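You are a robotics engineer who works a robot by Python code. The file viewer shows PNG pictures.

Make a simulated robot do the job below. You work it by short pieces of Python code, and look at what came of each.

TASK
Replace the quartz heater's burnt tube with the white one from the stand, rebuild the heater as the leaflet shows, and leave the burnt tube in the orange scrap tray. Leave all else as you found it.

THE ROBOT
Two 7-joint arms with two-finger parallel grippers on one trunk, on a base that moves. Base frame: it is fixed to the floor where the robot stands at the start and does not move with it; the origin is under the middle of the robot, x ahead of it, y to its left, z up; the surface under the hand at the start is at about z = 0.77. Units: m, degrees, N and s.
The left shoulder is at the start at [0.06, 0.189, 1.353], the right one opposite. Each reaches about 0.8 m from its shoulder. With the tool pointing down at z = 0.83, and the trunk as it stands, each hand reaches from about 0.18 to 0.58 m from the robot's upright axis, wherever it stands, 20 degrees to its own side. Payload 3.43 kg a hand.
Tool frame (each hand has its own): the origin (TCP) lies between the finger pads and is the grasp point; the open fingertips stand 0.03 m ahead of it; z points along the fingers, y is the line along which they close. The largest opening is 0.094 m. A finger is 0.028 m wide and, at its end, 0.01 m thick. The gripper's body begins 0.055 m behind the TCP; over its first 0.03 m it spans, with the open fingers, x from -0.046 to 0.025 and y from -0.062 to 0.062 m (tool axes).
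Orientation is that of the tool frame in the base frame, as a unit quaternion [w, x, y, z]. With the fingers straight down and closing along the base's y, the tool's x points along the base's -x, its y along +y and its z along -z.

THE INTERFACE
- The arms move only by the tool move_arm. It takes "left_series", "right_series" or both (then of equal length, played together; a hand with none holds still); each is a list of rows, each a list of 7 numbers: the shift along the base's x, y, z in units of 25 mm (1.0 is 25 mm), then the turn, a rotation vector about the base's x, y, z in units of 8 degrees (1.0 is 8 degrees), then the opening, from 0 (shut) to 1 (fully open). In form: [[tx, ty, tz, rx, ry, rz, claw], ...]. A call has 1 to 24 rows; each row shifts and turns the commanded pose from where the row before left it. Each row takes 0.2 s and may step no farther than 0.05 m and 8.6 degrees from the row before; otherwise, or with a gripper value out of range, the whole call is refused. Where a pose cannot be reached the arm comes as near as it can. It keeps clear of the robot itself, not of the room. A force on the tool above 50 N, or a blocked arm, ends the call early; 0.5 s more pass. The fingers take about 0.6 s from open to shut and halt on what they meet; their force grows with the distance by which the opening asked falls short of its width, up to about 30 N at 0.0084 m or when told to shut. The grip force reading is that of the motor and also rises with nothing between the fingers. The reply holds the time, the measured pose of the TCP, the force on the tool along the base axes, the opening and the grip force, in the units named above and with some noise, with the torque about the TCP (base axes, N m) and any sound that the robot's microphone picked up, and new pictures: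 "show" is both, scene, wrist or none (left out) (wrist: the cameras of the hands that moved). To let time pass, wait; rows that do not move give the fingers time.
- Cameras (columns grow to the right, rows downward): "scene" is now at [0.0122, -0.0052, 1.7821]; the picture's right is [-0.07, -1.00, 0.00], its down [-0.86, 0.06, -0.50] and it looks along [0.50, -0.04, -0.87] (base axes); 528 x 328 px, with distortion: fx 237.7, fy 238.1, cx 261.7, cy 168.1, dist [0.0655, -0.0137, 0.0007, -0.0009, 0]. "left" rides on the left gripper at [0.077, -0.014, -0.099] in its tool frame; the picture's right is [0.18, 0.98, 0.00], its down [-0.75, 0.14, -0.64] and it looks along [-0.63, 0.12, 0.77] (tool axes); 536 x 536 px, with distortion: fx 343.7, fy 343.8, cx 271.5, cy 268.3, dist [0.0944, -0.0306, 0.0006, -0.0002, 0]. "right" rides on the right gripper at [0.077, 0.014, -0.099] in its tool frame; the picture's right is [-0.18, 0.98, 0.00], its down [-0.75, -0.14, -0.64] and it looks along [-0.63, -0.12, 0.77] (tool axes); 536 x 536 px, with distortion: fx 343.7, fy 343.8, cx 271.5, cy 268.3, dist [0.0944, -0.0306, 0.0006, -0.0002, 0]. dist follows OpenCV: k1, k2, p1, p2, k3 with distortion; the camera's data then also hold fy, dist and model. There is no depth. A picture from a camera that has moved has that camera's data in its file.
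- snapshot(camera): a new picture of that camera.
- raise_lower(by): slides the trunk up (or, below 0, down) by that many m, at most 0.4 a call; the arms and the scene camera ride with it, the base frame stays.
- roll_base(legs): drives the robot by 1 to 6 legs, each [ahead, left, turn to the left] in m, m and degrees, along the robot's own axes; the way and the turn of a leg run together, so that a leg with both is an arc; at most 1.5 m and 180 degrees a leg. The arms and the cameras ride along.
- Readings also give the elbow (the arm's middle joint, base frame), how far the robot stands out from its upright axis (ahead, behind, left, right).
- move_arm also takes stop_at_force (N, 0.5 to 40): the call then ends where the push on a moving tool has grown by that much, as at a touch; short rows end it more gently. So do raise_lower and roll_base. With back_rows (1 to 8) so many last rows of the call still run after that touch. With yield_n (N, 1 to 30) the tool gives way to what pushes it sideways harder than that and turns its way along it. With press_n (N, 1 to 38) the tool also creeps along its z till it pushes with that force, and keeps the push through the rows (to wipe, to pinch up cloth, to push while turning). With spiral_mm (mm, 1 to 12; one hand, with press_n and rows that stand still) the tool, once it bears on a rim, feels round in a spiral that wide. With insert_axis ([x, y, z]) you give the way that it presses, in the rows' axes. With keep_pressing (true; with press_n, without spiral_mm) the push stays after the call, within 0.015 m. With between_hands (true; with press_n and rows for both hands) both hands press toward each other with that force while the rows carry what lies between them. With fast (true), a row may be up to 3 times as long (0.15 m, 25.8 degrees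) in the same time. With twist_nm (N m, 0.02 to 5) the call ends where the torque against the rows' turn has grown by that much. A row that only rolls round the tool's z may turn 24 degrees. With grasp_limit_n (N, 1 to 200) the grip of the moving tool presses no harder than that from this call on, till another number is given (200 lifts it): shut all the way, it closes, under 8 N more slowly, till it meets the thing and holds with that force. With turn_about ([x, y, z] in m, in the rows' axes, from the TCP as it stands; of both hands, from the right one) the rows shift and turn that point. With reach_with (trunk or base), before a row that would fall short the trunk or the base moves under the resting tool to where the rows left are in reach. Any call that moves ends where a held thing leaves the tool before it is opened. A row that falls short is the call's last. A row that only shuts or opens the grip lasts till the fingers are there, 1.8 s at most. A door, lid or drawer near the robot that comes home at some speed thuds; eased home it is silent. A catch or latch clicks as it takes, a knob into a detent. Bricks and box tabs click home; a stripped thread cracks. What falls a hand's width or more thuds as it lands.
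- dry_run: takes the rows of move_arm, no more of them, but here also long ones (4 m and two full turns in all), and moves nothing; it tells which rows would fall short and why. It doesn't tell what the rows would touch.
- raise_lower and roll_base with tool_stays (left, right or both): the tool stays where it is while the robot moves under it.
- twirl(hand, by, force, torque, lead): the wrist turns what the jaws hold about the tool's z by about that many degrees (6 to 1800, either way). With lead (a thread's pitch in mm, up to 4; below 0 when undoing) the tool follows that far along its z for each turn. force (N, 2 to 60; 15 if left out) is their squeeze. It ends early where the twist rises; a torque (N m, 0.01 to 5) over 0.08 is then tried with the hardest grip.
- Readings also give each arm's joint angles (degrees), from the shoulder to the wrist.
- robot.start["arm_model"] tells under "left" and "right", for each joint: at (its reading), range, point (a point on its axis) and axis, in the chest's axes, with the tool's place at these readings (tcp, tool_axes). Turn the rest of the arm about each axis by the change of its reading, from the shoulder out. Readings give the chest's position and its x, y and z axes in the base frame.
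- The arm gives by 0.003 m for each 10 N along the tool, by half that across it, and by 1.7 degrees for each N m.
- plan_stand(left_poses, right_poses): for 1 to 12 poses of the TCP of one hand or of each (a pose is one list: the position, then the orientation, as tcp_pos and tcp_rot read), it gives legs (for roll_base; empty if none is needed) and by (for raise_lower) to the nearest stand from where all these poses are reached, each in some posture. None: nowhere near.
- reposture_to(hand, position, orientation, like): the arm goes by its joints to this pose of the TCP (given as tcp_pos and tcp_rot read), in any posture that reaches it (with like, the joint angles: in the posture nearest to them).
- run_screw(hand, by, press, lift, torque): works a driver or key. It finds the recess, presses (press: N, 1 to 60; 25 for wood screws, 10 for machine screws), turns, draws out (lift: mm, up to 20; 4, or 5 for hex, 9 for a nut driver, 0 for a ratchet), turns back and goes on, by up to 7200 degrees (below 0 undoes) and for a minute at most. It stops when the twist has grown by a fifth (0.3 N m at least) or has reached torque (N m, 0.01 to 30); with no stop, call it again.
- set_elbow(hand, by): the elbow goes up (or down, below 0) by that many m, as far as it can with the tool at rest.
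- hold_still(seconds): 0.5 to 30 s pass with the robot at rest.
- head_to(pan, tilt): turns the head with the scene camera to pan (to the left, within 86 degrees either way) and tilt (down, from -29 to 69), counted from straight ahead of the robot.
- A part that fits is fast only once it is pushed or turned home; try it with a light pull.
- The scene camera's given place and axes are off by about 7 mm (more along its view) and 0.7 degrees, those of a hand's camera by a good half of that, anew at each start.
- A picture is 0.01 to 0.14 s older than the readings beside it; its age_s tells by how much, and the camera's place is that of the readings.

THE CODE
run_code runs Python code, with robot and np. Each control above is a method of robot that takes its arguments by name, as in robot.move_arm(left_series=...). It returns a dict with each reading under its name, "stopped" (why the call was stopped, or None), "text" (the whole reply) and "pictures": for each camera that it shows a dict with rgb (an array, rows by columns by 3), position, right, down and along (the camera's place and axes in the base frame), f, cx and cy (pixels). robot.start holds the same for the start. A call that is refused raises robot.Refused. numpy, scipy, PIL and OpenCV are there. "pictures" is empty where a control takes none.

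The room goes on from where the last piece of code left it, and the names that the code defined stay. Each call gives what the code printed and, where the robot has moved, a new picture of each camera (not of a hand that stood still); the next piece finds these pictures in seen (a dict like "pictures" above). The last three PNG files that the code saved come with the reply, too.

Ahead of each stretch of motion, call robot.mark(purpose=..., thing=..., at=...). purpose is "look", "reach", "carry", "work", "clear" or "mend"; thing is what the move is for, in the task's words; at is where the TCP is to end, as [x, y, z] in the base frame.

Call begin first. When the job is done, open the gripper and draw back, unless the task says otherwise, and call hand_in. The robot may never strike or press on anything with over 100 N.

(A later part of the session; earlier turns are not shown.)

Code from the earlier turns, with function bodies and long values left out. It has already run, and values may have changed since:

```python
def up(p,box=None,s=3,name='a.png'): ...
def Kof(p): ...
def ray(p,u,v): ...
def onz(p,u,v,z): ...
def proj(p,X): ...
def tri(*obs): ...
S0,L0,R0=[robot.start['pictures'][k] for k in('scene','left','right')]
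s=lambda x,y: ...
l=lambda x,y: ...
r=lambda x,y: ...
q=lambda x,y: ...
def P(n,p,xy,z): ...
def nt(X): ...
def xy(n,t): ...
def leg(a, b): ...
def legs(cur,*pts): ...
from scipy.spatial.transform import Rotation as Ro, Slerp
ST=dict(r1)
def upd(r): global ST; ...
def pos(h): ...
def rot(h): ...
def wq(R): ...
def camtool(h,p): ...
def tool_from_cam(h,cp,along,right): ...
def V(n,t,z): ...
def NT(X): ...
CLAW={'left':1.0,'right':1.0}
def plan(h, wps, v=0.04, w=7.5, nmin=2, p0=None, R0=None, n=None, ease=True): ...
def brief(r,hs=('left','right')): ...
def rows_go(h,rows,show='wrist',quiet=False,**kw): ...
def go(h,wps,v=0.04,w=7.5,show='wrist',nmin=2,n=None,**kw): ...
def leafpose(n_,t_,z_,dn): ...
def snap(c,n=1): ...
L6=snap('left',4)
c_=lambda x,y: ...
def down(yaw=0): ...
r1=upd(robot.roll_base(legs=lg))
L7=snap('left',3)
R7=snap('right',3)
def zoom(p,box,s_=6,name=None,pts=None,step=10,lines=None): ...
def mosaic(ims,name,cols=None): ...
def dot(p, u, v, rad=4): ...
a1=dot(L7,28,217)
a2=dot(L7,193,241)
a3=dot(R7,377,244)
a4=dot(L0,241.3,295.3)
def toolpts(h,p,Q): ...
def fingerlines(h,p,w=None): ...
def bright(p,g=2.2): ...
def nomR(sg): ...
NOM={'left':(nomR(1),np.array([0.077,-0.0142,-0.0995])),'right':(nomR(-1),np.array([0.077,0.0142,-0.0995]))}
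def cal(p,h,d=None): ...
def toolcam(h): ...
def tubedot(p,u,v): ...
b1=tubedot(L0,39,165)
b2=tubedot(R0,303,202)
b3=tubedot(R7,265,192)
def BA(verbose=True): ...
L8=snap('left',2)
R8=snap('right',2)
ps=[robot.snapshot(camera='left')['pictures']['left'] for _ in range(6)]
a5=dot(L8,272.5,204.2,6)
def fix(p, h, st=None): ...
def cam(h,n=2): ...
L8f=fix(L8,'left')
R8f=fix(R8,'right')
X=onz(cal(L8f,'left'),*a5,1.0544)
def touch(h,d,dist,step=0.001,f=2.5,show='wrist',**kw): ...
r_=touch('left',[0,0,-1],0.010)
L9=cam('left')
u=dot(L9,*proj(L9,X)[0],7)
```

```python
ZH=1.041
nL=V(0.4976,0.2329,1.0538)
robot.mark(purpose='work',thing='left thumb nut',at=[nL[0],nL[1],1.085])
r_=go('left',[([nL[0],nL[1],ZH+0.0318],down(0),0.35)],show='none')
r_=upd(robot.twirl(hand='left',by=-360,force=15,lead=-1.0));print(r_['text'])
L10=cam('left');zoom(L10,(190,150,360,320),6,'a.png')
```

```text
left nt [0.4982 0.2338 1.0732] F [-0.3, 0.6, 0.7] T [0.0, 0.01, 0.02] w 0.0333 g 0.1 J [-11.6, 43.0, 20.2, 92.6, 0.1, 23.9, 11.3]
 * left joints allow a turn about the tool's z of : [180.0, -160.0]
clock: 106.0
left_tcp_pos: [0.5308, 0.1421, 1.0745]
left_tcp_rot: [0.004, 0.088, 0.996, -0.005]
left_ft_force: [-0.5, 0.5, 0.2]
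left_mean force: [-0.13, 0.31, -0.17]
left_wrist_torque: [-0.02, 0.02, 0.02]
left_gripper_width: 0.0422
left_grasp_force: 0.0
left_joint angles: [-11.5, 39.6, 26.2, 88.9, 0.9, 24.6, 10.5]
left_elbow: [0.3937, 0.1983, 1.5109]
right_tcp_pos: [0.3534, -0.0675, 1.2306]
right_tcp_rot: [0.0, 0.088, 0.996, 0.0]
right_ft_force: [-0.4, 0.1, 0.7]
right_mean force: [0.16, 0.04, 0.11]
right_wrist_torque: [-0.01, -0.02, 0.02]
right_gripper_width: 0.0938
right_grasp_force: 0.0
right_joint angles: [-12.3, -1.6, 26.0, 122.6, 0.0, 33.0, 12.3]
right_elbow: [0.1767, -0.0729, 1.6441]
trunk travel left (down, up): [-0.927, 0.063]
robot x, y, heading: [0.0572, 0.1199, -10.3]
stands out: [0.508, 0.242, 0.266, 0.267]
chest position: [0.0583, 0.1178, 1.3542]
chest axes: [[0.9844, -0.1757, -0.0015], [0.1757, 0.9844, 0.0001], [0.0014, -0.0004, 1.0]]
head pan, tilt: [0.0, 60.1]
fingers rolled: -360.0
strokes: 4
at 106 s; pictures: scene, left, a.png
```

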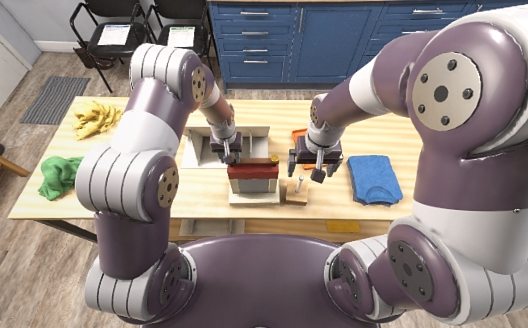

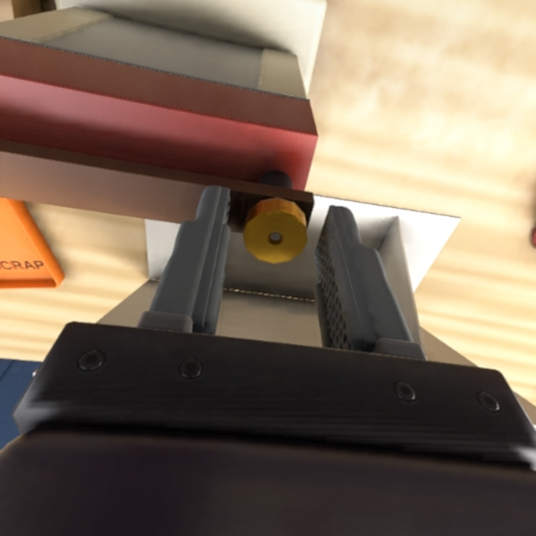

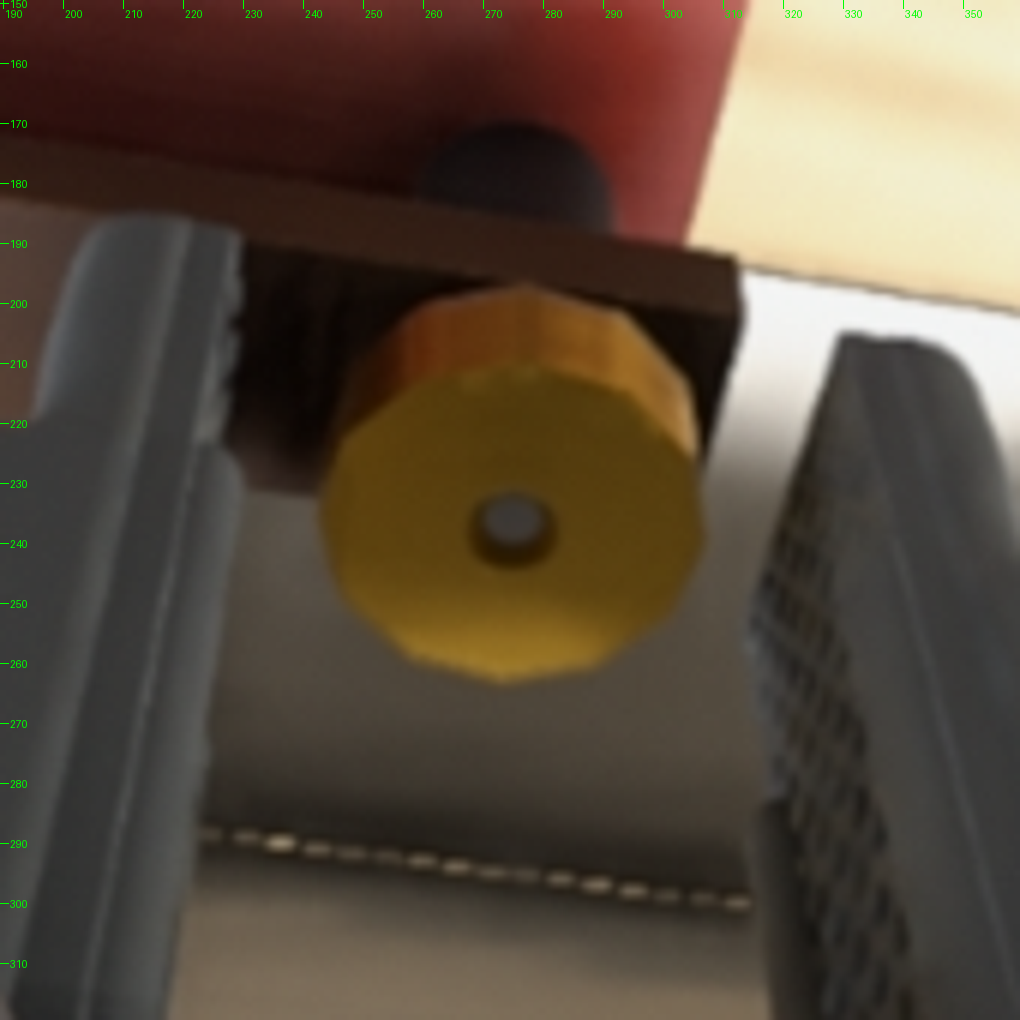

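```python
r_=upd(robot.twirl(hand='left',by=-1800,force=15,lead=-1.0));brief(r_,('left',));print(r_['clock'])
L11=cam('left');zoom(L11,(190,150,360,320),6,'a.png')
```

```text
left nt [0.4973 0.2329 1.078 ] F [-0.7, 0.9, 0.3] T [0.02, 0.0, -0.01] w 0.0424 g 0.0 J [-11.8, 36.3, 31.8, 85.1, -0.5, 26.5, 152.5]
 * left_mean force : [0.34, -0.07, -0.14]
 * right_mean force : [-0.02, 0.18, 0.11]
 * fingers rolled : -1040.0
 * strokes : 7
176.1
at 176 s; pictures: scene, left, a.png
```

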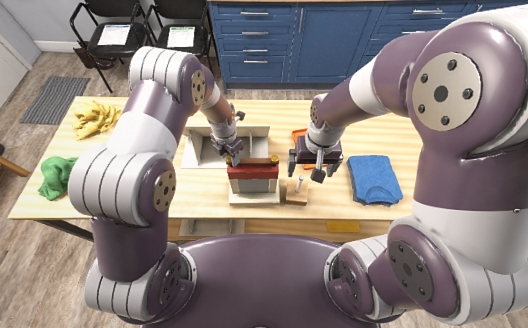

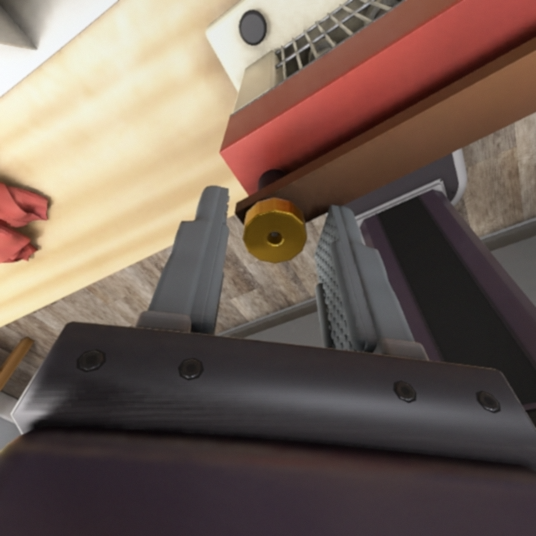

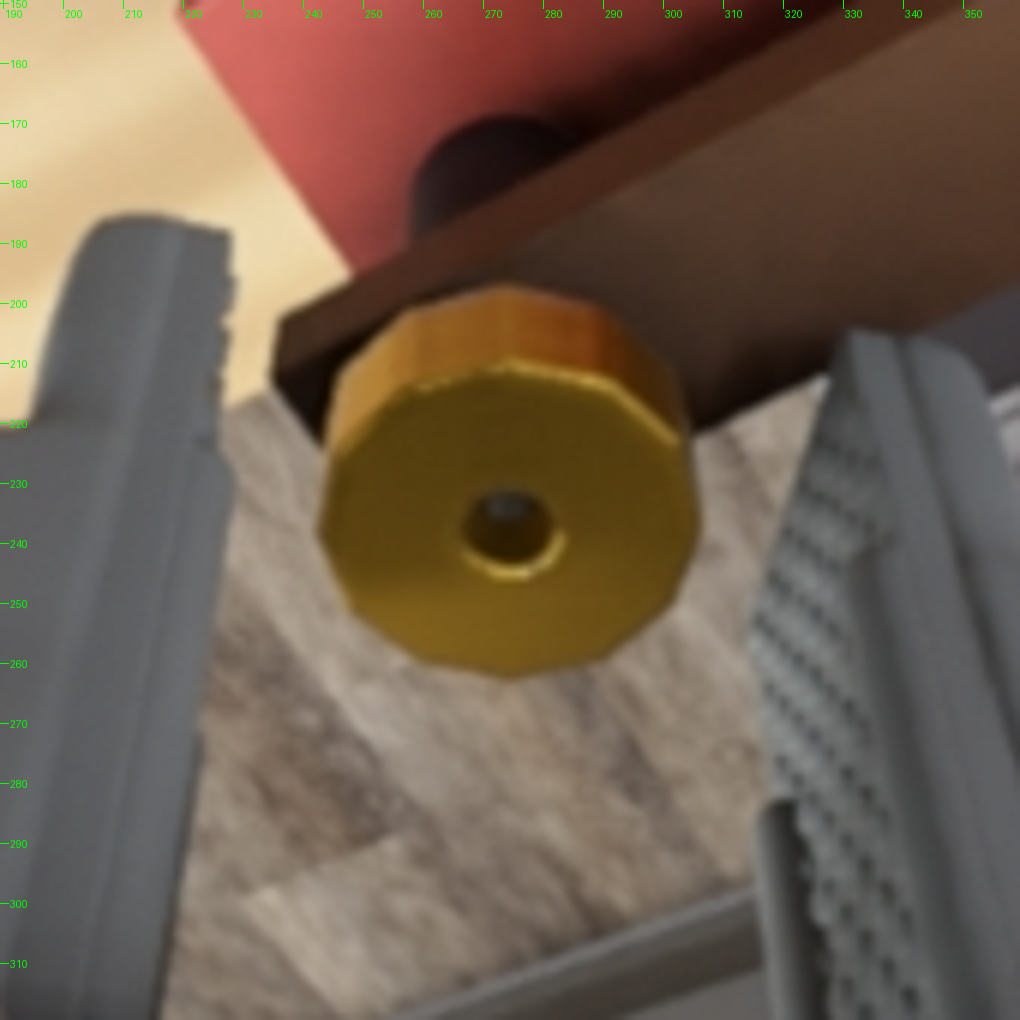

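```python
print(r_['text'][-300:])
for z in (0,0.001,-0.001): print(NT(onz(L10,274.9,237.6,1.0548+z)),NT(onz(L11,274.2,237.2,1.0577+z)))
r_=upd(robot.twirl(hand='left',by=-1800,force=15,lead=-1.0));brief(r_,('left',));print(r_['clock'])
L12=cam('left');zoom(L12,(190,150,360,320),6,'a.png')
```

```text
p): [-0.927, 0.063]
robot x, y, heading: [0.0572, 0.1199, -10.3]
stands out: [0.556, 0.242, 0.266, 0.267]
chest position: [0.0582, 0.1178, 1.3542]
chest axes: [[0.9844, -0.1757, -0.0015], [0.1757, 0.9844, 0.0001], [0.0014, -0.0004, 1.0]]
head pan, tilt: [0.0, 60.1]
fingers rolled: -1040.0
strokes: 7
[0.4985 0.2331 1.0548] [0.4966 0.2335 1.0577]
[0.4978 0.2329 1.0558] [0.4973 0.2332 1.0587]
[0.4992 0.2332 1.0538] [0.496  0.2339 1.0567]
STOPPED it has come off its thread and is still held
left nt [0.4975 0.2327 1.0833] F [0.5, 0.1, -0.7] T [0.01, 0.03, 0.02] w 0.0268 g 12.9 J [-11.9, 35.4, 32.3, 84.7, -0.8, 27.3, 153.1]
 * fingers rolled : -180.0
 * strokes : 2
191.5
at 192 s; pictures: scene, left, a.png
```

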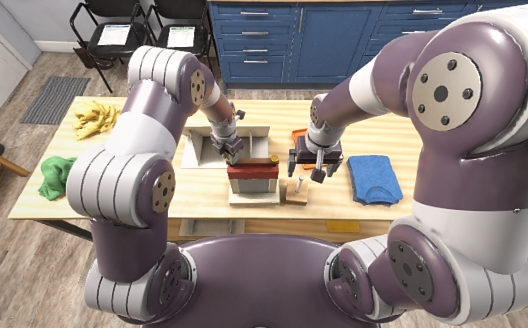

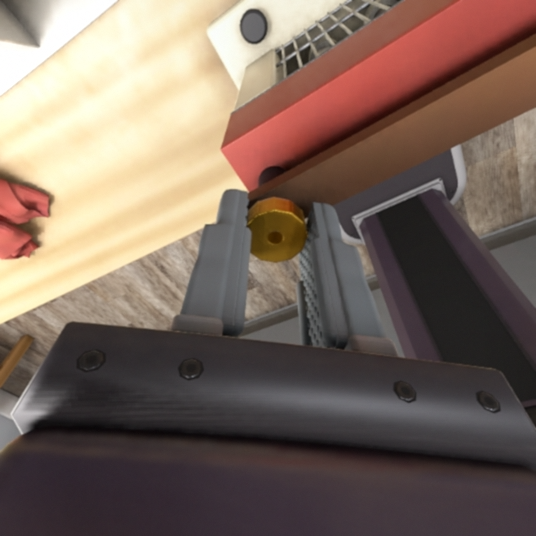

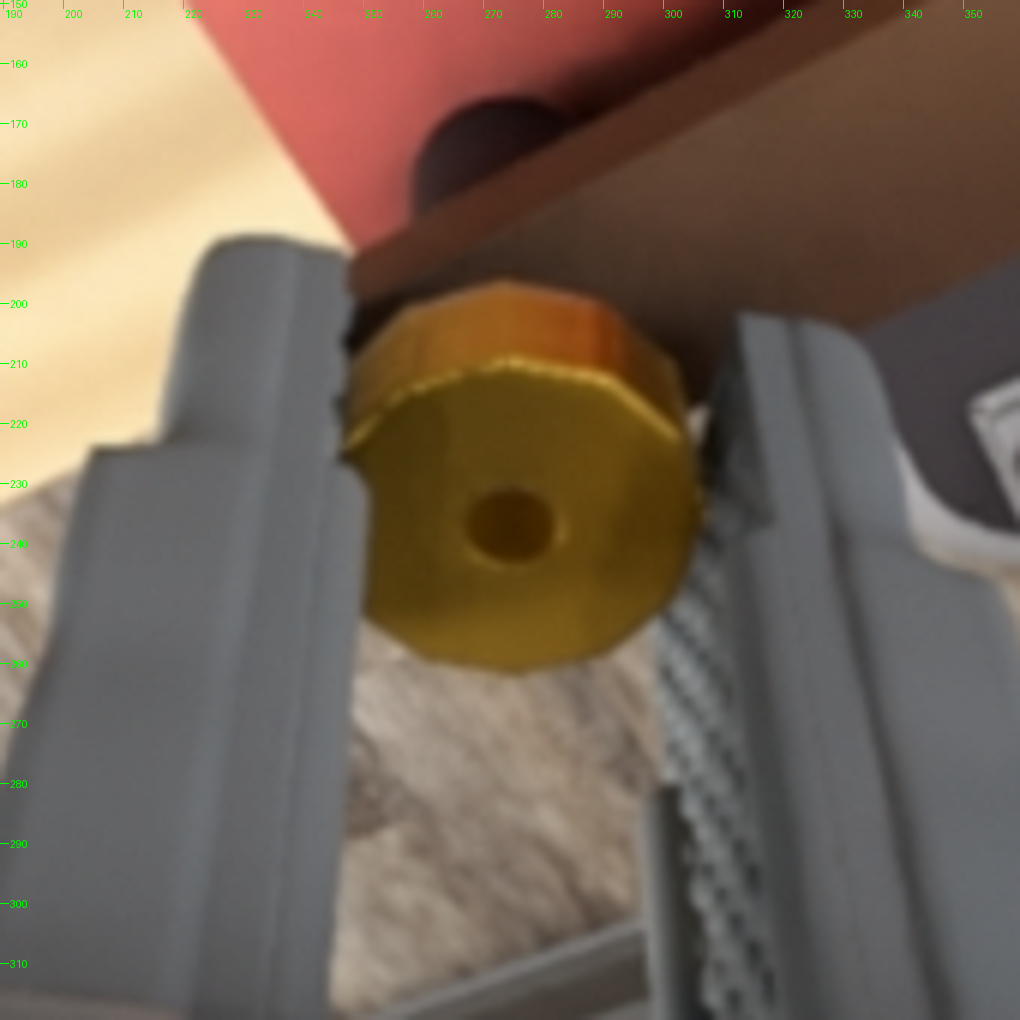

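```python
REC={'nutL_seat':V(0.4976,0.2331,1.0734)}
L7c=cal(fix(L7,'left',r1),'left');R7c=cal(fix(R7,'right',r1),'right');L8c=cal(L8f,'left');R8c=cal(R8f,'right');L0c=cal(fix(L0,'left',robot.start),'left');R0c=cal(fix(R0,'right',robot.start),'right')
mosaic([zoom(L7,(335,210,375,250),8),zoom(L8,(425,190,465,230),8),zoom(L0,(332,255,372,295),8),zoom(L10,(440,200,480,240),8)],'a.png')
X,e=tri((L7c,355.5,227.5),(L8c,446,207.7),(L0c,352,273),(L10,461.5,217.5));print(NT(X),e)
for nm,p,uv in [('rag',L7c,(401,185)),('rag',L7c,(408,230)),('rag',L7c,(455,272)),('edge',L7c,(400,94)),('shirt',R7c,(117,157)),('shirt',R7c,(134,208)),('shirt',R7c,(82,143)),('tray',R7c,(200,240)),('tray',R7c,(255,217)),('tray',R7c,(296,299)),('tray',R7c,(249,315)),('stand',R7c,(236,113)),('stand',R7c,(295,111))]:
    print(nm,NT(onz(p,*uv,0.772)))
```

```text
[0.6181 0.5057 0.7752] [0.0013, 0.0006, 0.0014, 0.0004]
rag [0.5183 0.5565 0.772 ]
rag [0.6065 0.6106 0.772 ]
rag [0.6912 0.7547 0.772 ]
edge [0.3804 0.4915 0.772 ]
shirt [ 0.4634 -0.2775  0.772 ]
shirt [ 0.5563 -0.2924  0.772 ]
shirt [ 0.4337 -0.3201  0.772 ]
tray [ 0.6456 -0.1978  0.772 ]
tray [ 0.6136 -0.0798  0.772 ]
tray [ 0.8434 -0.0337  0.772 ]
tray [ 0.876  -0.1513  0.772 ]
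stand [ 0.4307 -0.0693  0.772 ]
stand [0.4441 0.0193 0.772 ]
at 192 s; pictures: a.png
```

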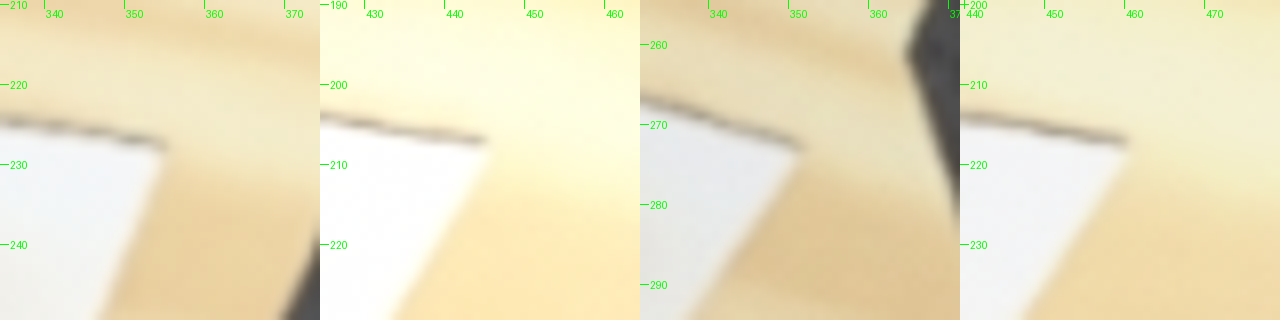

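```python
def both(wl,wr,v=0.04,w=7.5,show='wrist',lag=(0,0),**kw):
    a=plan('left',wl,v,w);b=plan('right',wr,v,w)
    N=max(len(a)+lag[0],len(b)+lag[1])
    a=[[0,0,0,0,0,0,CLAW['left']]]*lag[0]+plan('left',wl,v,w,n=N-lag[0]);b=[[0,0,0,0,0,0,CLAW['right']]]*lag[1]+plan('right',wr,v,w,n=N-lag[1])
    for i in range(0,N,24):
        r=upd(robot.move_arm(left_series=a[i:i+24],right_series=b[i:i+24],show=show if i+24>=N else 'none',**kw))
        if r['stopped']: break
    CLAW['left']=a[-1][6];CLAW['right']=b[-1][6];brief(r);return r
def yawof(h):
    x=rot(h).as_matrix()[:,0]; return (np.degrees(np.arctan2(-x[1],-x[0]))+10.1+180)%360-180
def tilt(h): return NT(rot(h).as_matrix()[:,2])[:2]*57.3
print(yawof('left'))
ZT=0.773
nR=onz(R8c,*dot(R8,378,244),1.0548);print(NT(nR))
CLAW['left']=0.0
robot.mark(purpose='carry',thing='left thumb nut',at=V(0.435,0.40,ZT+0.032).tolist())
r_=go('left',[(pos('left')+[0,0,0.022],None,0.0)],v=0.012,show='none',grasp_limit_n=15)
r_=both([(V(0.48,0.31,1.115),down(105)),(V(0.445,0.39,1.03),down(60)),(V(0.435,0.40,0.87),down(5)),(V(0.435,0.40,ZT+0.032+0.010),down(0))],
        [(nR+[-0.015,0,0.10],down(0),0.6),(nR+[0,0,0.05],down(0),0.45)],lag=(0,6))
L13=cam('left');R13=cam('right');u=dot(R13,*proj(R13,nR)[0],7);print(u,NT(onz(R13,*u,1.0548)))
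zoom(R13,(180,110,350,280),6,'a.png',pts=[u])
```

```text
140.55784787272052
[0.499  0.0774 1.0548]
left nt [0.4961 0.2331 1.1061] F [0.5, 0.1, -1.2] T [-0.03, 0.01, -0.02] w 0.0268 g 12.4 J [-11.8, 32.1, 31.4, 86.4, -0.6, 29.7, 152.9]
 * left joints allow a turn about the tool's z of : [320.0, -20.0]
left nt [0.4371 0.3989 0.8143] F [0.7, -1.0, -0.4] T [0.0, 0.01, 0.05] w 0.0268 g 13.4 J [13.5, 79.1, 36.3, 58.1, -0.8, 6.6, -12.5]
right nt [0.4968 0.0781 1.106 ] F [0.2, -0.5, -0.1] T [-0.01, -0.01, -0.01] w 0.0429 g 0.0 J [-19.2, 37.3, 24.8, 86.4, 0.1, 31.6, 19.2]
 * left joints allow a turn about the tool's z of : [160.0, -350.0]
 * right joints allow a turn about the tool's z of : [150.0, -190.0]
(np.float64(267.52), np.float64(193.71)) [0.4984 0.0767 1.0548]
at 198 s; pictures: scene, right, left, a.png
```

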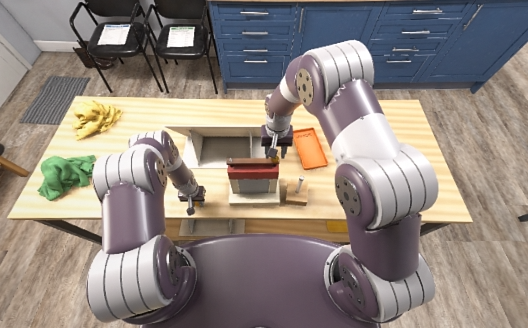

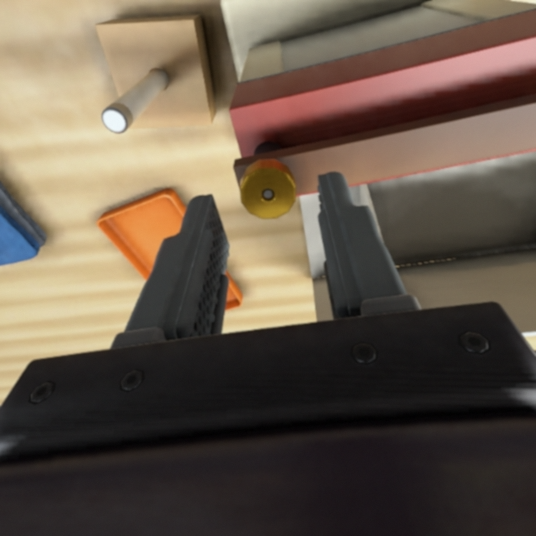

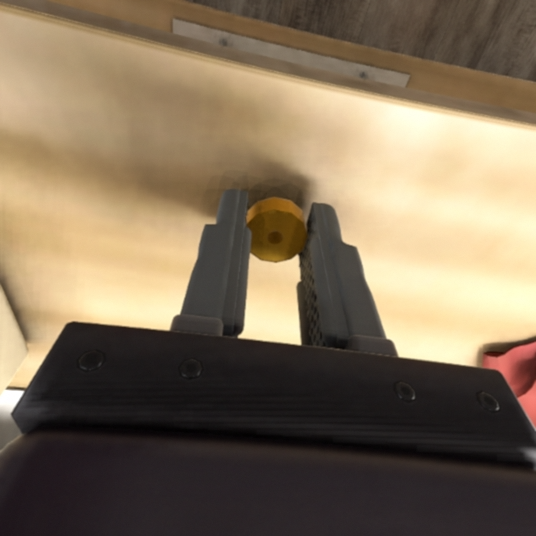

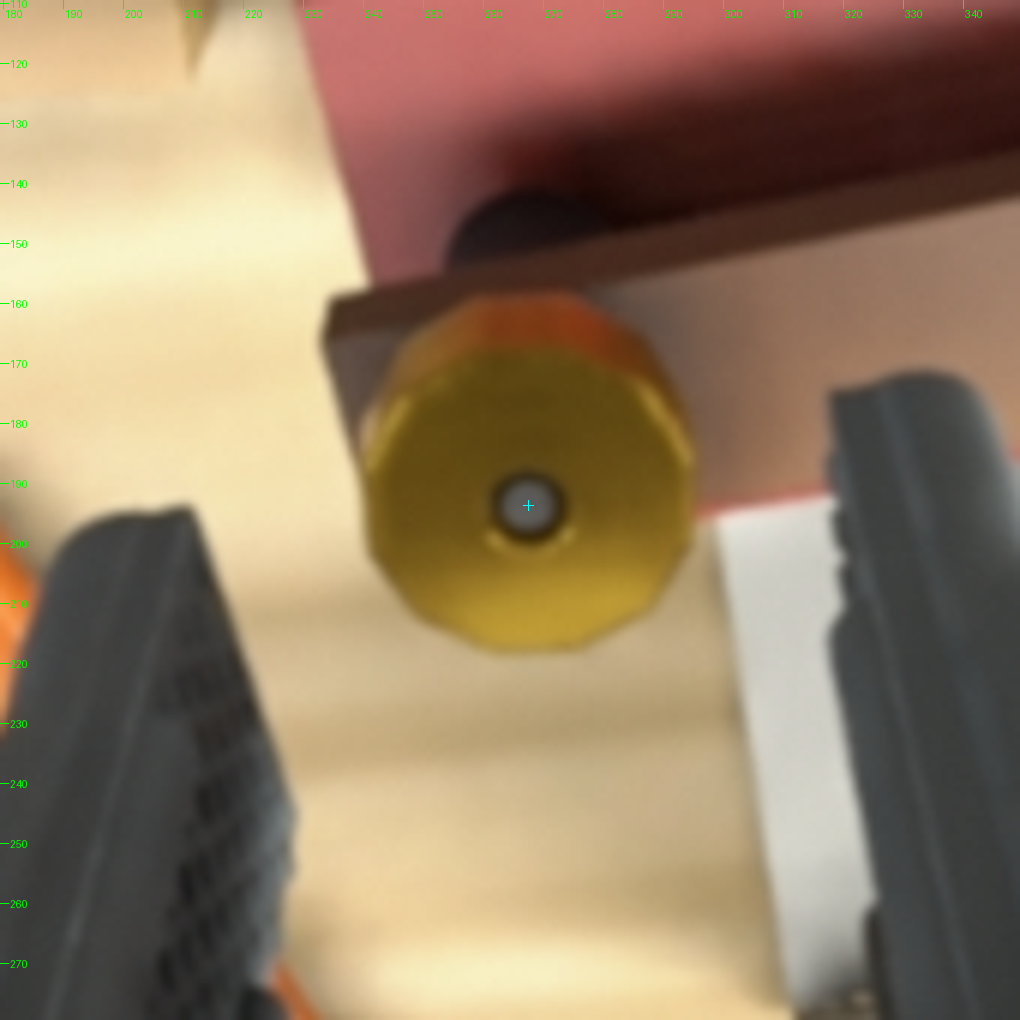

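```python
r_=touch('left',[0,0,-1],0.016,step=0.0016,f=2.0,show='none')
assert r_['stopped']
REC['nutL_tab']=pos('left');print(NT(REC['nutL_tab']),tilt('left'),yawof('left'))
robot.mark(purpose='clear',thing='left thumb nut',at=V(0.45,0.40,1.0).tolist())
r_=rows_go('left',[[0,0,0,0,0,0,0.45]],show='none')
L14=cam('left')
nR=V(0.4984,0.0767,1.0548)
robot.mark(purpose='reach',thing='right thumb nut',at=[nR[0],nR[1],ZH+0.032])
r_=both([(pos('left')+[0,0,0.04],down(0)),(V(0.45,0.40,1.0),down(-25))],[([nR[0],nR[1],ZH+0.0325],down(0),0.38)])
R14=cam('right');u=dot(R14,*proj(R14,nR)[0],7);print(u,NT(onz(R14,*u,1.0548)))
mosaic([zoom(L14,(190,150,360,320),4),zoom(R14,(180,140,350,310),4,pts=[u])],'a.png')
```

```text
STOPPED stopped in row 9 (left hand): the force on the tool changed by as much as was asked; the commanded pose now lies on the row's line, as far along as the tool got
left nt [0.4368 0.3989 0.8042] F [-0.1, 0.0, -0.3] T [0.0, 0.02, 0.02] w 0.0268 g 13.0 J [13.6, 82.0, 35.2, 55.8, -0.7, 7.2, -12.6]
 * left joints allow a turn about the tool's z of : [160.0, -180.0]
 * stopped in row 9 (left hand) : the force on the tool changed by as much as was asked; the commanded pose now lies on the row's line, as far along as the tool got
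[0.4368 0.3989 0.8042] [-0.218  -0.1348] 0.2297727409550987
left nt [0.4367 0.3992 0.804 ] F [0.6, 0.5, -0.9] T [-0.02, -0.02, -0.01] w 0.0421 g 0.1 J [13.6, 82.1, 35.2, 55.7, -0.5, 7.2, -12.9]
 * left_mean force : [-0.03, -0.14, 0.22]
 * right_mean force : [0.1, -0.15, -0.29]
 * left joints allow a turn about the tool's z of : [160.0, -180.0]
left nt [0.449  0.3996 0.9988] F [1.0, 0.3, 0.3] T [0.0, 0.0, 0.0] w 0.0421 g 0.1 J [13.3, 41.5, 40.7, 85.1, 0.1, 12.2, -38.5]
right nt [0.4984 0.0767 1.073 ] F [-0.5, -0.5, 0.1] T [-0.04, 0.02, 0.03] w 0.0357 g 0.0 J [-19.0, 41.8, 26.0, 84.0, -0.4, 28.3, 19.5]
 * left joints allow a turn about the tool's z of : [130.0, -210.0]
 * right joints allow a turn about the tool's z of : [150.0, -190.0]
(np.float64(270.13), np.float64(227.7)) [0.4982 0.0768 1.0548]
at 203 s; pictures: scene, right, left, a.png
```

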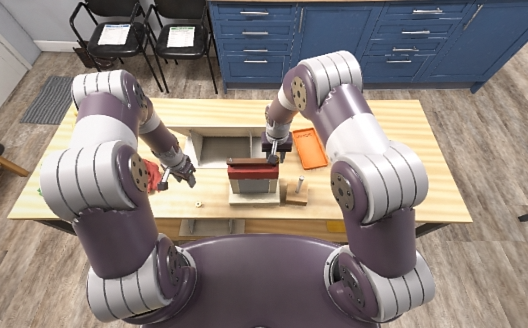

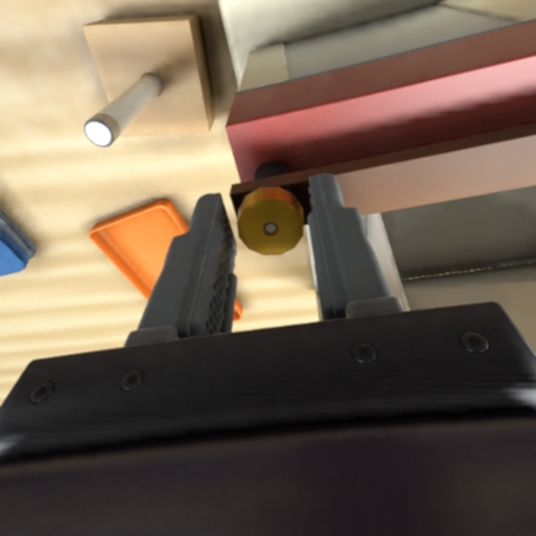

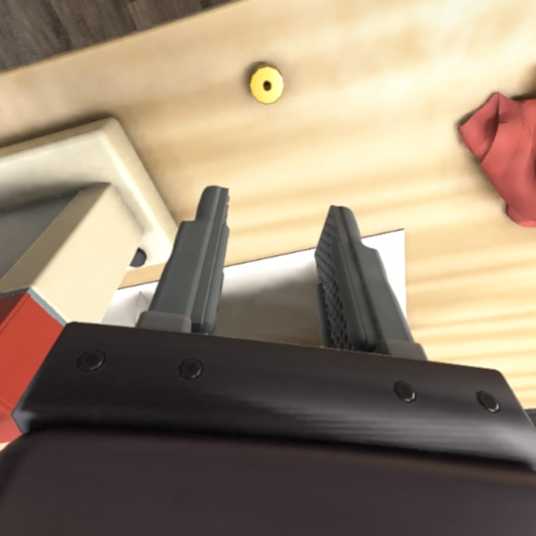

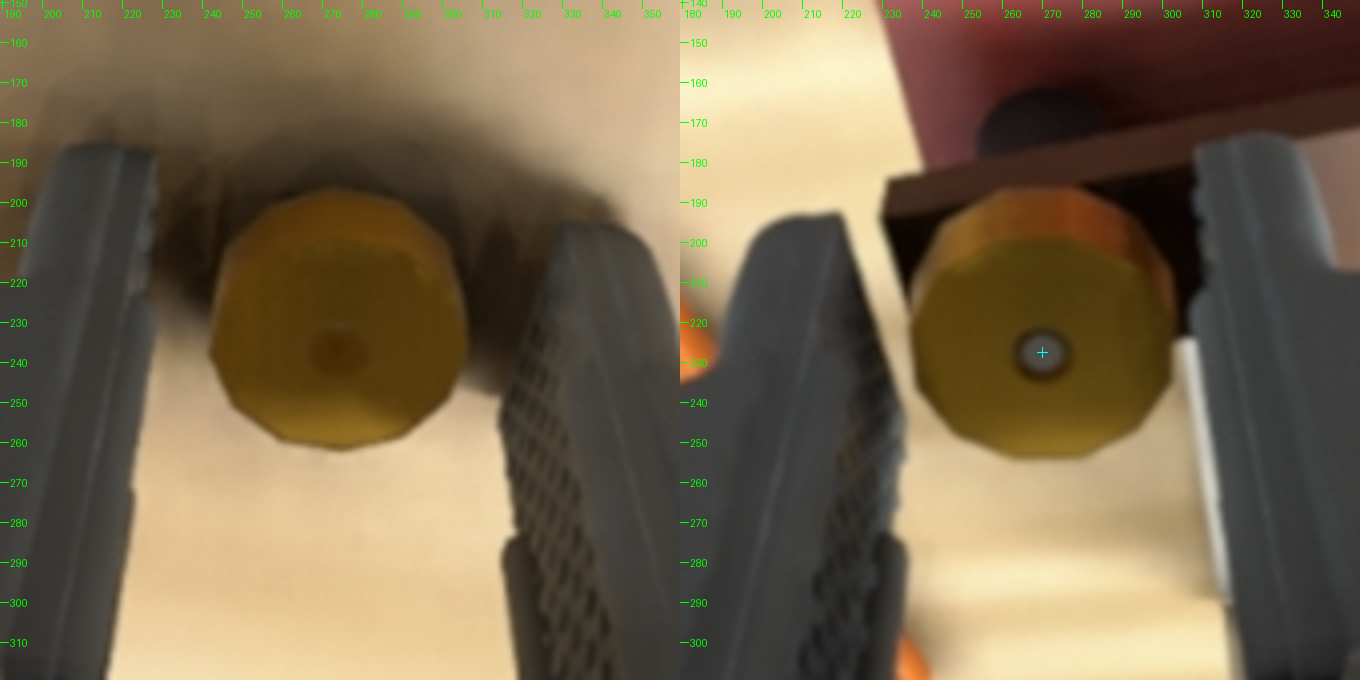

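```python
ZT=0.7717
REC['nutR_seat']=pos('right')
robot.mark(purpose='work',thing='right thumb nut',at=(pos('right')+[0,0,0.01]).tolist())
tot=0
for i in range(3):
    r_=upd(robot.twirl(hand='right',by=-1800,force=15,lead=-1.0));brief(r_,('right',));tot+=r_['fingers rolled']
    if r_['stopped']: break
print(tot,yawof('right'))
R15=cam('right');zoom(R15,(180,140,350,310),5,'a.png')
```

```text
right nt [0.4999 0.0758 1.0787] F [0.5, 0.7, -0.1] T [0.01, -0.02, 0.05] w 0.0422 g 0.0 J [-18.7, 39.0, 30.6, 80.4, 0.7, 30.3, -152.3]
 * left_mean force : [-0.05, -0.06, 0.25]
 * right_mean force : [-0.08, 0.24, 0.02]
 * fingers rolled : -1070.0
 * strokes : 7
STOPPED it has come off its thread and is still held
right nt [0.4976 0.078  1.0836] F [0.3, 0.3, 0.6] T [-0.01, -0.03, 0.0] w 0.0268 g 13.6 J [-19.1, 37.4, 31.8, 80.2, -0.3, 30.9, -151.3]
 * fingers rolled : -540.0
 * strokes : 4
-1610.0 170.5149630622535
at 313 s; pictures: scene, right, a.png
```

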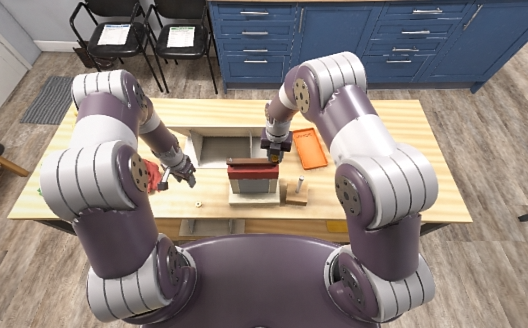

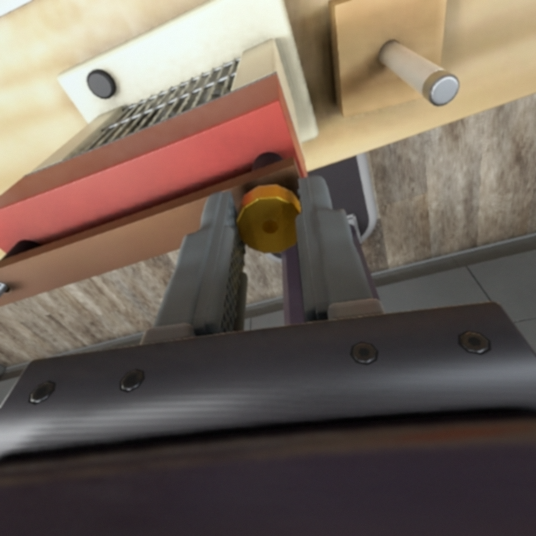

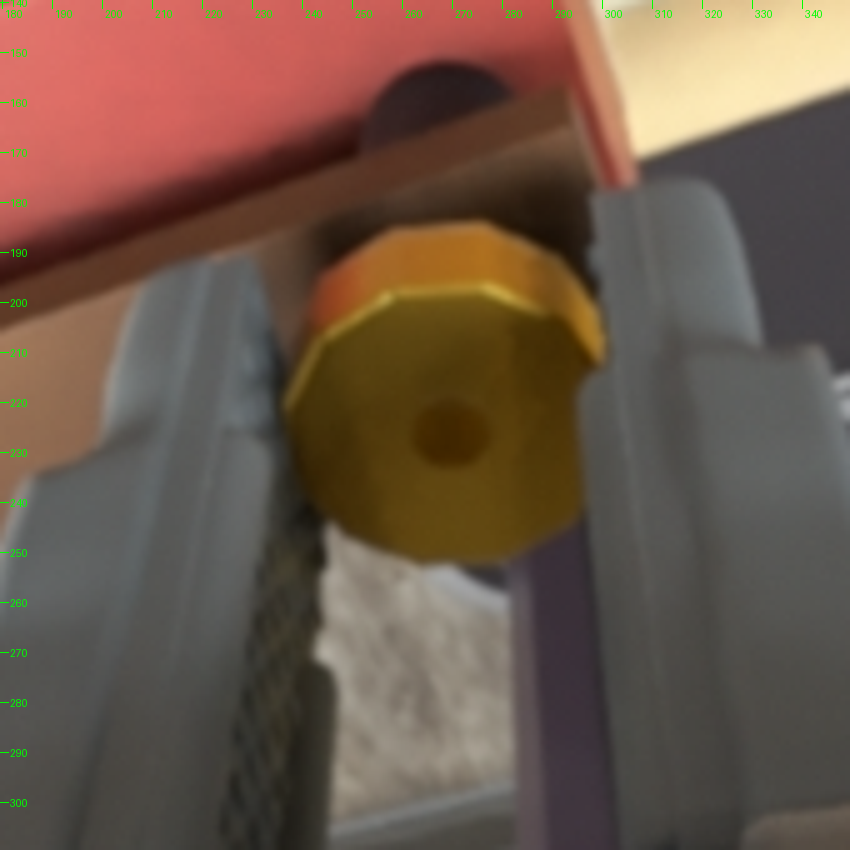

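```python
CLAW['right']=0.0
robot.mark(purpose='carry',thing='right thumb nut',at=V(0.425,-0.23,ZT+0.032).tolist())
r_=go('right',[(pos('right')+[0,0,0.022],None,0.0)],v=0.012,show='none',grasp_limit_n=15)
r_=both([(V(0.47,0.37,1.11),down(-50)),(V(0.498,0.23,1.135),down(-85)),(V(0.498,0.178,1.11),down(-90),0.45)],
        [(V(0.48,-0.02,1.115),down(150)),(V(0.435,-0.20,1.02),down(110)),(V(0.425,-0.23,0.87),down(92)),(V(0.425,-0.23,ZT+0.032+0.006),down(90))],lag=(3,0))
L16=cam('left')
r_=touch('right',[0,0,-1],0.012,step=0.0015,f=2.0,show='none')
assert r_['stopped']
REC['nutR_tab']=pos('right');print(NT(REC['nutR_tab']),tilt('right'),yawof('right'))
R16=cam('right')
zoom(L16,(130,0,420,340),3.5,'a.png',pts=proj(L16,[nL[:2].tolist()+[1.055],nL[:2].tolist()+[1.041],nR[:2].tolist()+[1.055]]),step=20)
```

```text
right nt [0.4993 0.0766 1.1078] F [0.4, 0.8, -0.9] T [-0.01, -0.02, -0.01] w 0.0268 g 12.9 J [-19.1, 34.5, 30.8, 81.5, -0.3, 33.4, -151.3]
 * right joints allow a turn about the tool's z of : [320.0, -20.0]
left nt [0.4996 0.1784 1.1069] F [-0.5, -0.5, 0.5] T [0.04, 0.01, 0.02] w 0.0421 g 0.1 J [-18.7, 34.1, 30.4, 82.8, 0.3, 32.4, -71.5]
right nt [ 0.4244 -0.2283  0.8062] F [-0.3, 0.0, -1.0] T [0.01, 0.0, 0.0] w 0.0268 g 13.0 J [26.9, 82.7, 34.1, 52.6, 0.4, 10.5, -117.5]
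 * left joints allow a turn about the tool's z of : [100.0, -240.0]
 * right joints allow a turn about the tool's z of : [290.0, -50.0]
STOPPED stopped in row 4 (right hand): the force on the tool changed by as much as was asked; the commanded pose now lies on the row's line, as far along as the tool got
right nt [ 0.424  -0.2284  0.8037] F [-0.7, -0.4, 0.0] T [0.0, 0.05, -0.02] w 0.0268 g 12.8 J [26.8, 83.6, 33.7, 51.9, 0.4, 10.7, -117.4]
 * right joints allow a turn about the tool's z of : [290.0, -50.0]
 * stopped in row 4 (right hand) : the force on the tool changed by as much as was asked; the commanded pose now lies on the row's line, as far along as the tool got
[ 0.424  -0.2284  0.8037] [-0.0147  0.1614] 90.283342064502
at 319 s; pictures: scene, right, left, a.png
```

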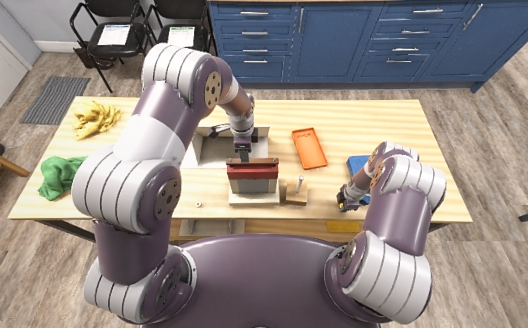

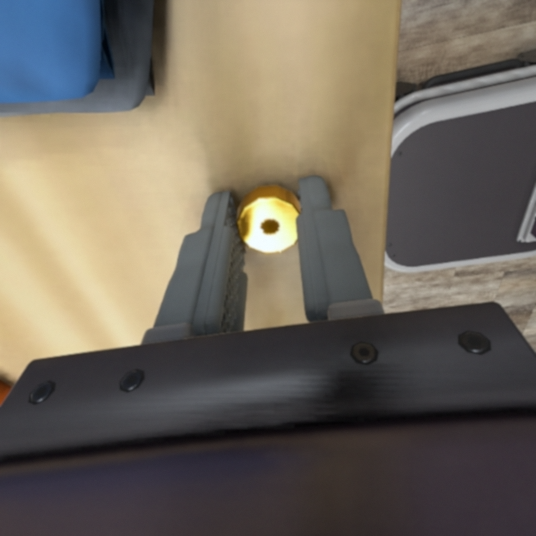

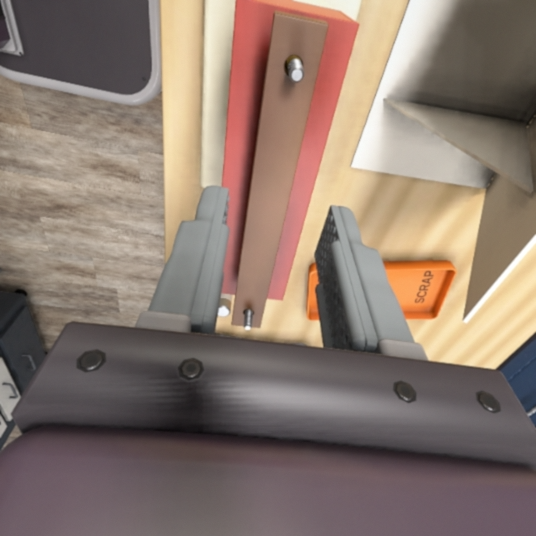

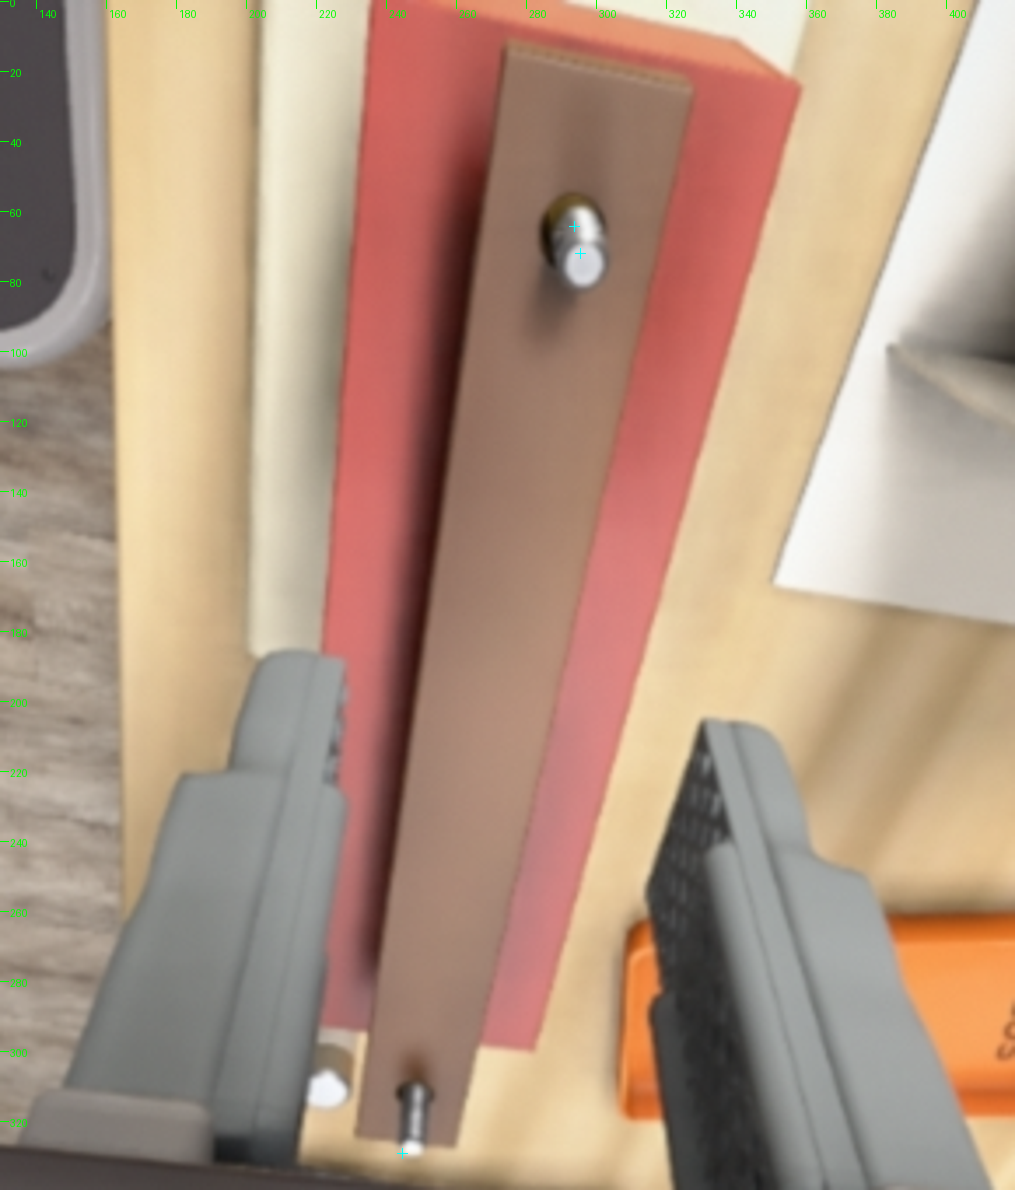

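```python
print(yawof('left'),tilt('left'))
Lraw=cal({**L16,**L16['raw']},'left')
for P_ in (L16,Lraw):
    print('rods',NT(onz(P_,296.4,75.3,1.0548)),NT(onz(P_,247.4,327.2,1.0548)))
    print('holes',NT(onz(P_,293.5,65.5,1.041)),NT(onz(P_,248,312,1.041)))
    print('handle',[NT(onz(P_,*uv,1.041)) for uv in[(273.8,13.8),(327.2,25.5),(231,323.5),(259.7,327)]])
mosaic([zoom(L16,(265,5,335,95),8),zoom(L16,(215,280,290,335),8)],'a.png')
```

```text
-89.87829351475253 [ 0.1024 -0.2349]
rods [0.4983 0.2319 1.0548] [0.5    0.0786 1.0548]
holes [0.4977 0.2324 1.041 ] [0.4997 0.0786 1.041 ]
handle [array([0.4865, 0.2473, 1.041 ]), array([0.5076, 0.2475, 1.041 ]), array([0.4892, 0.0641, 1.041 ]), array([0.5105, 0.0639, 1.041 ])]
rods [0.4956 0.2323 1.0548] [0.4975 0.0788 1.0548]
holes [0.495  0.2329 1.041 ] [0.4972 0.0788 1.041 ]
handle [array([0.4838, 0.2477, 1.041 ]), array([0.5049, 0.248 , 1.041 ]), array([0.4866, 0.0643, 1.041 ]), array([0.508 , 0.0642, 1.041 ])]
at 319 s; pictures: a.png
```

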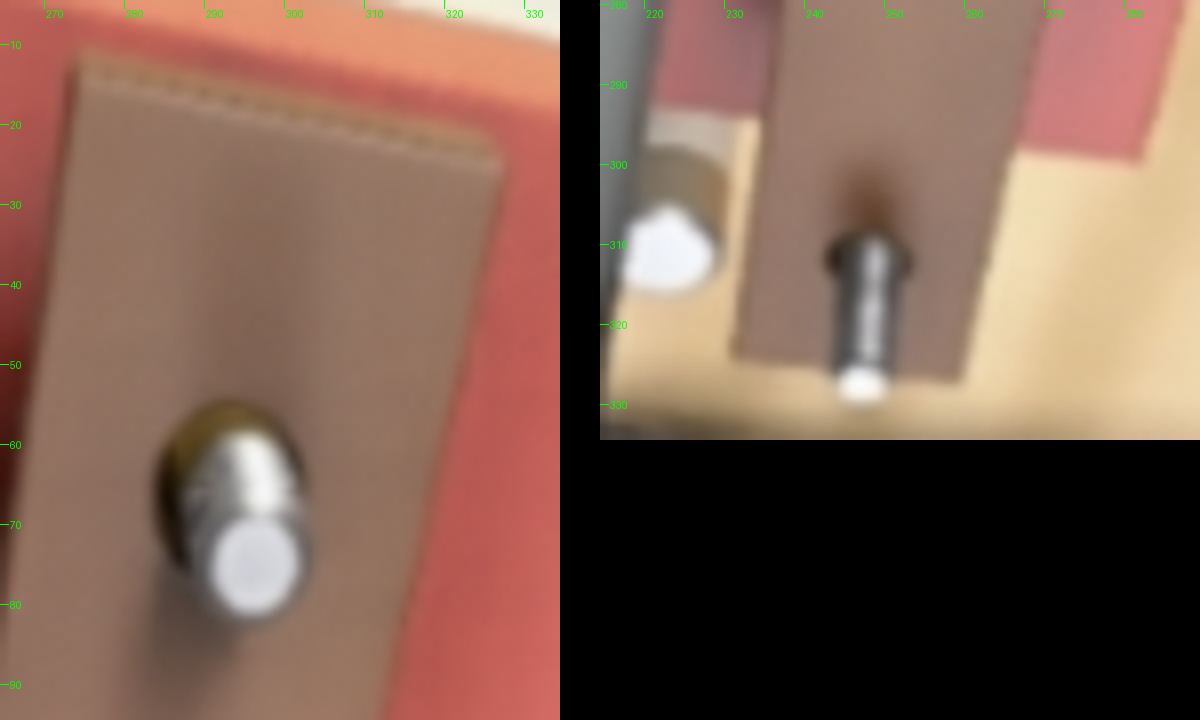

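```python
L17=cam('left');print(NT(pos('left')),NT(L16['tcp']))
for P_ in (L8f,L9,L10,L11,L12,L13,L14,L16,L17,R8f,R13,R14,R15,R16):
    print(NT(P_['tcp']),(P_['R'].T@(P_['raw']['position']-P_['tcp']))*1e3, P_['R'].T@P_['raw']['along'])
mosaic([zoom(L16,(275,45,315,95),8),zoom(L17,(275,45,315,95),8),zoom(L16,(230,295,270,335),8),zoom(L17,(230,295,270,335),8)],'a.png')
```

```text
[0.4996 0.1782 1.1069] [0.4996 0.1784 1.1069]
[0.4948 0.2333 1.1061] [ 76.2173 -13.9123 -98.5394] [-0.6285  0.1173  0.769 ]
[0.4983 0.2321 1.0712] [  77.3504  -15.1753 -100.1711] [-0.6294  0.1183  0.768 ]
[0.4977 0.233  1.0745] [ 77.5516 -13.3671 -99.8708] [-0.6296  0.1166  0.7682]
[0.4973 0.2329 1.078 ] [  76.6961  -13.1276 -100.0827] [-0.6299  0.1179  0.7677]
[0.4975 0.2327 1.0833] [ 77.1116 -14.8433 -99.4625] [-0.6298  0.1181  0.7677]
[0.4371 0.3989 0.8143] [ 79.1846 -15.1608 -98.7635] [-0.6301  0.1216  0.7669]
[0.4367 0.3992 0.804 ] [ 77.1104 -14.7976 -97.3723] [-0.6297  0.1203  0.7674]
[0.4996 0.1784 1.1069] [  77.1997  -16.9286 -100.1479] [-0.6299  0.119   0.7676]
[0.4996 0.1782 1.1069] [  77.1997  -16.9286 -100.1479] [-0.6296  0.119   0.7678]
[ 0.3597 -0.0045  1.2306] [ 77.7739  14.0814 -99.1   ] [-0.6297 -0.1182  0.7678]
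[0.4968 0.0781 1.106 ] [  75.5836   16.2749 -100.6525] [-0.6304 -0.1193  0.7671]
[0.4984 0.0767 1.073 ] [  74.7685   14.4729 -100.4423] [-0.6285 -0.1195  0.7687]
[0.4976 0.078  1.0836] [ 78.4234  14.4375 -99.1414] [-0.6314 -0.1161  0.7667]
[ 0.424  -0.2284  0.8037] [ 77.599   13.7469 -99.8158] [-0.6308 -0.1175  0.7671]
at 319 s; pictures: a.png
```

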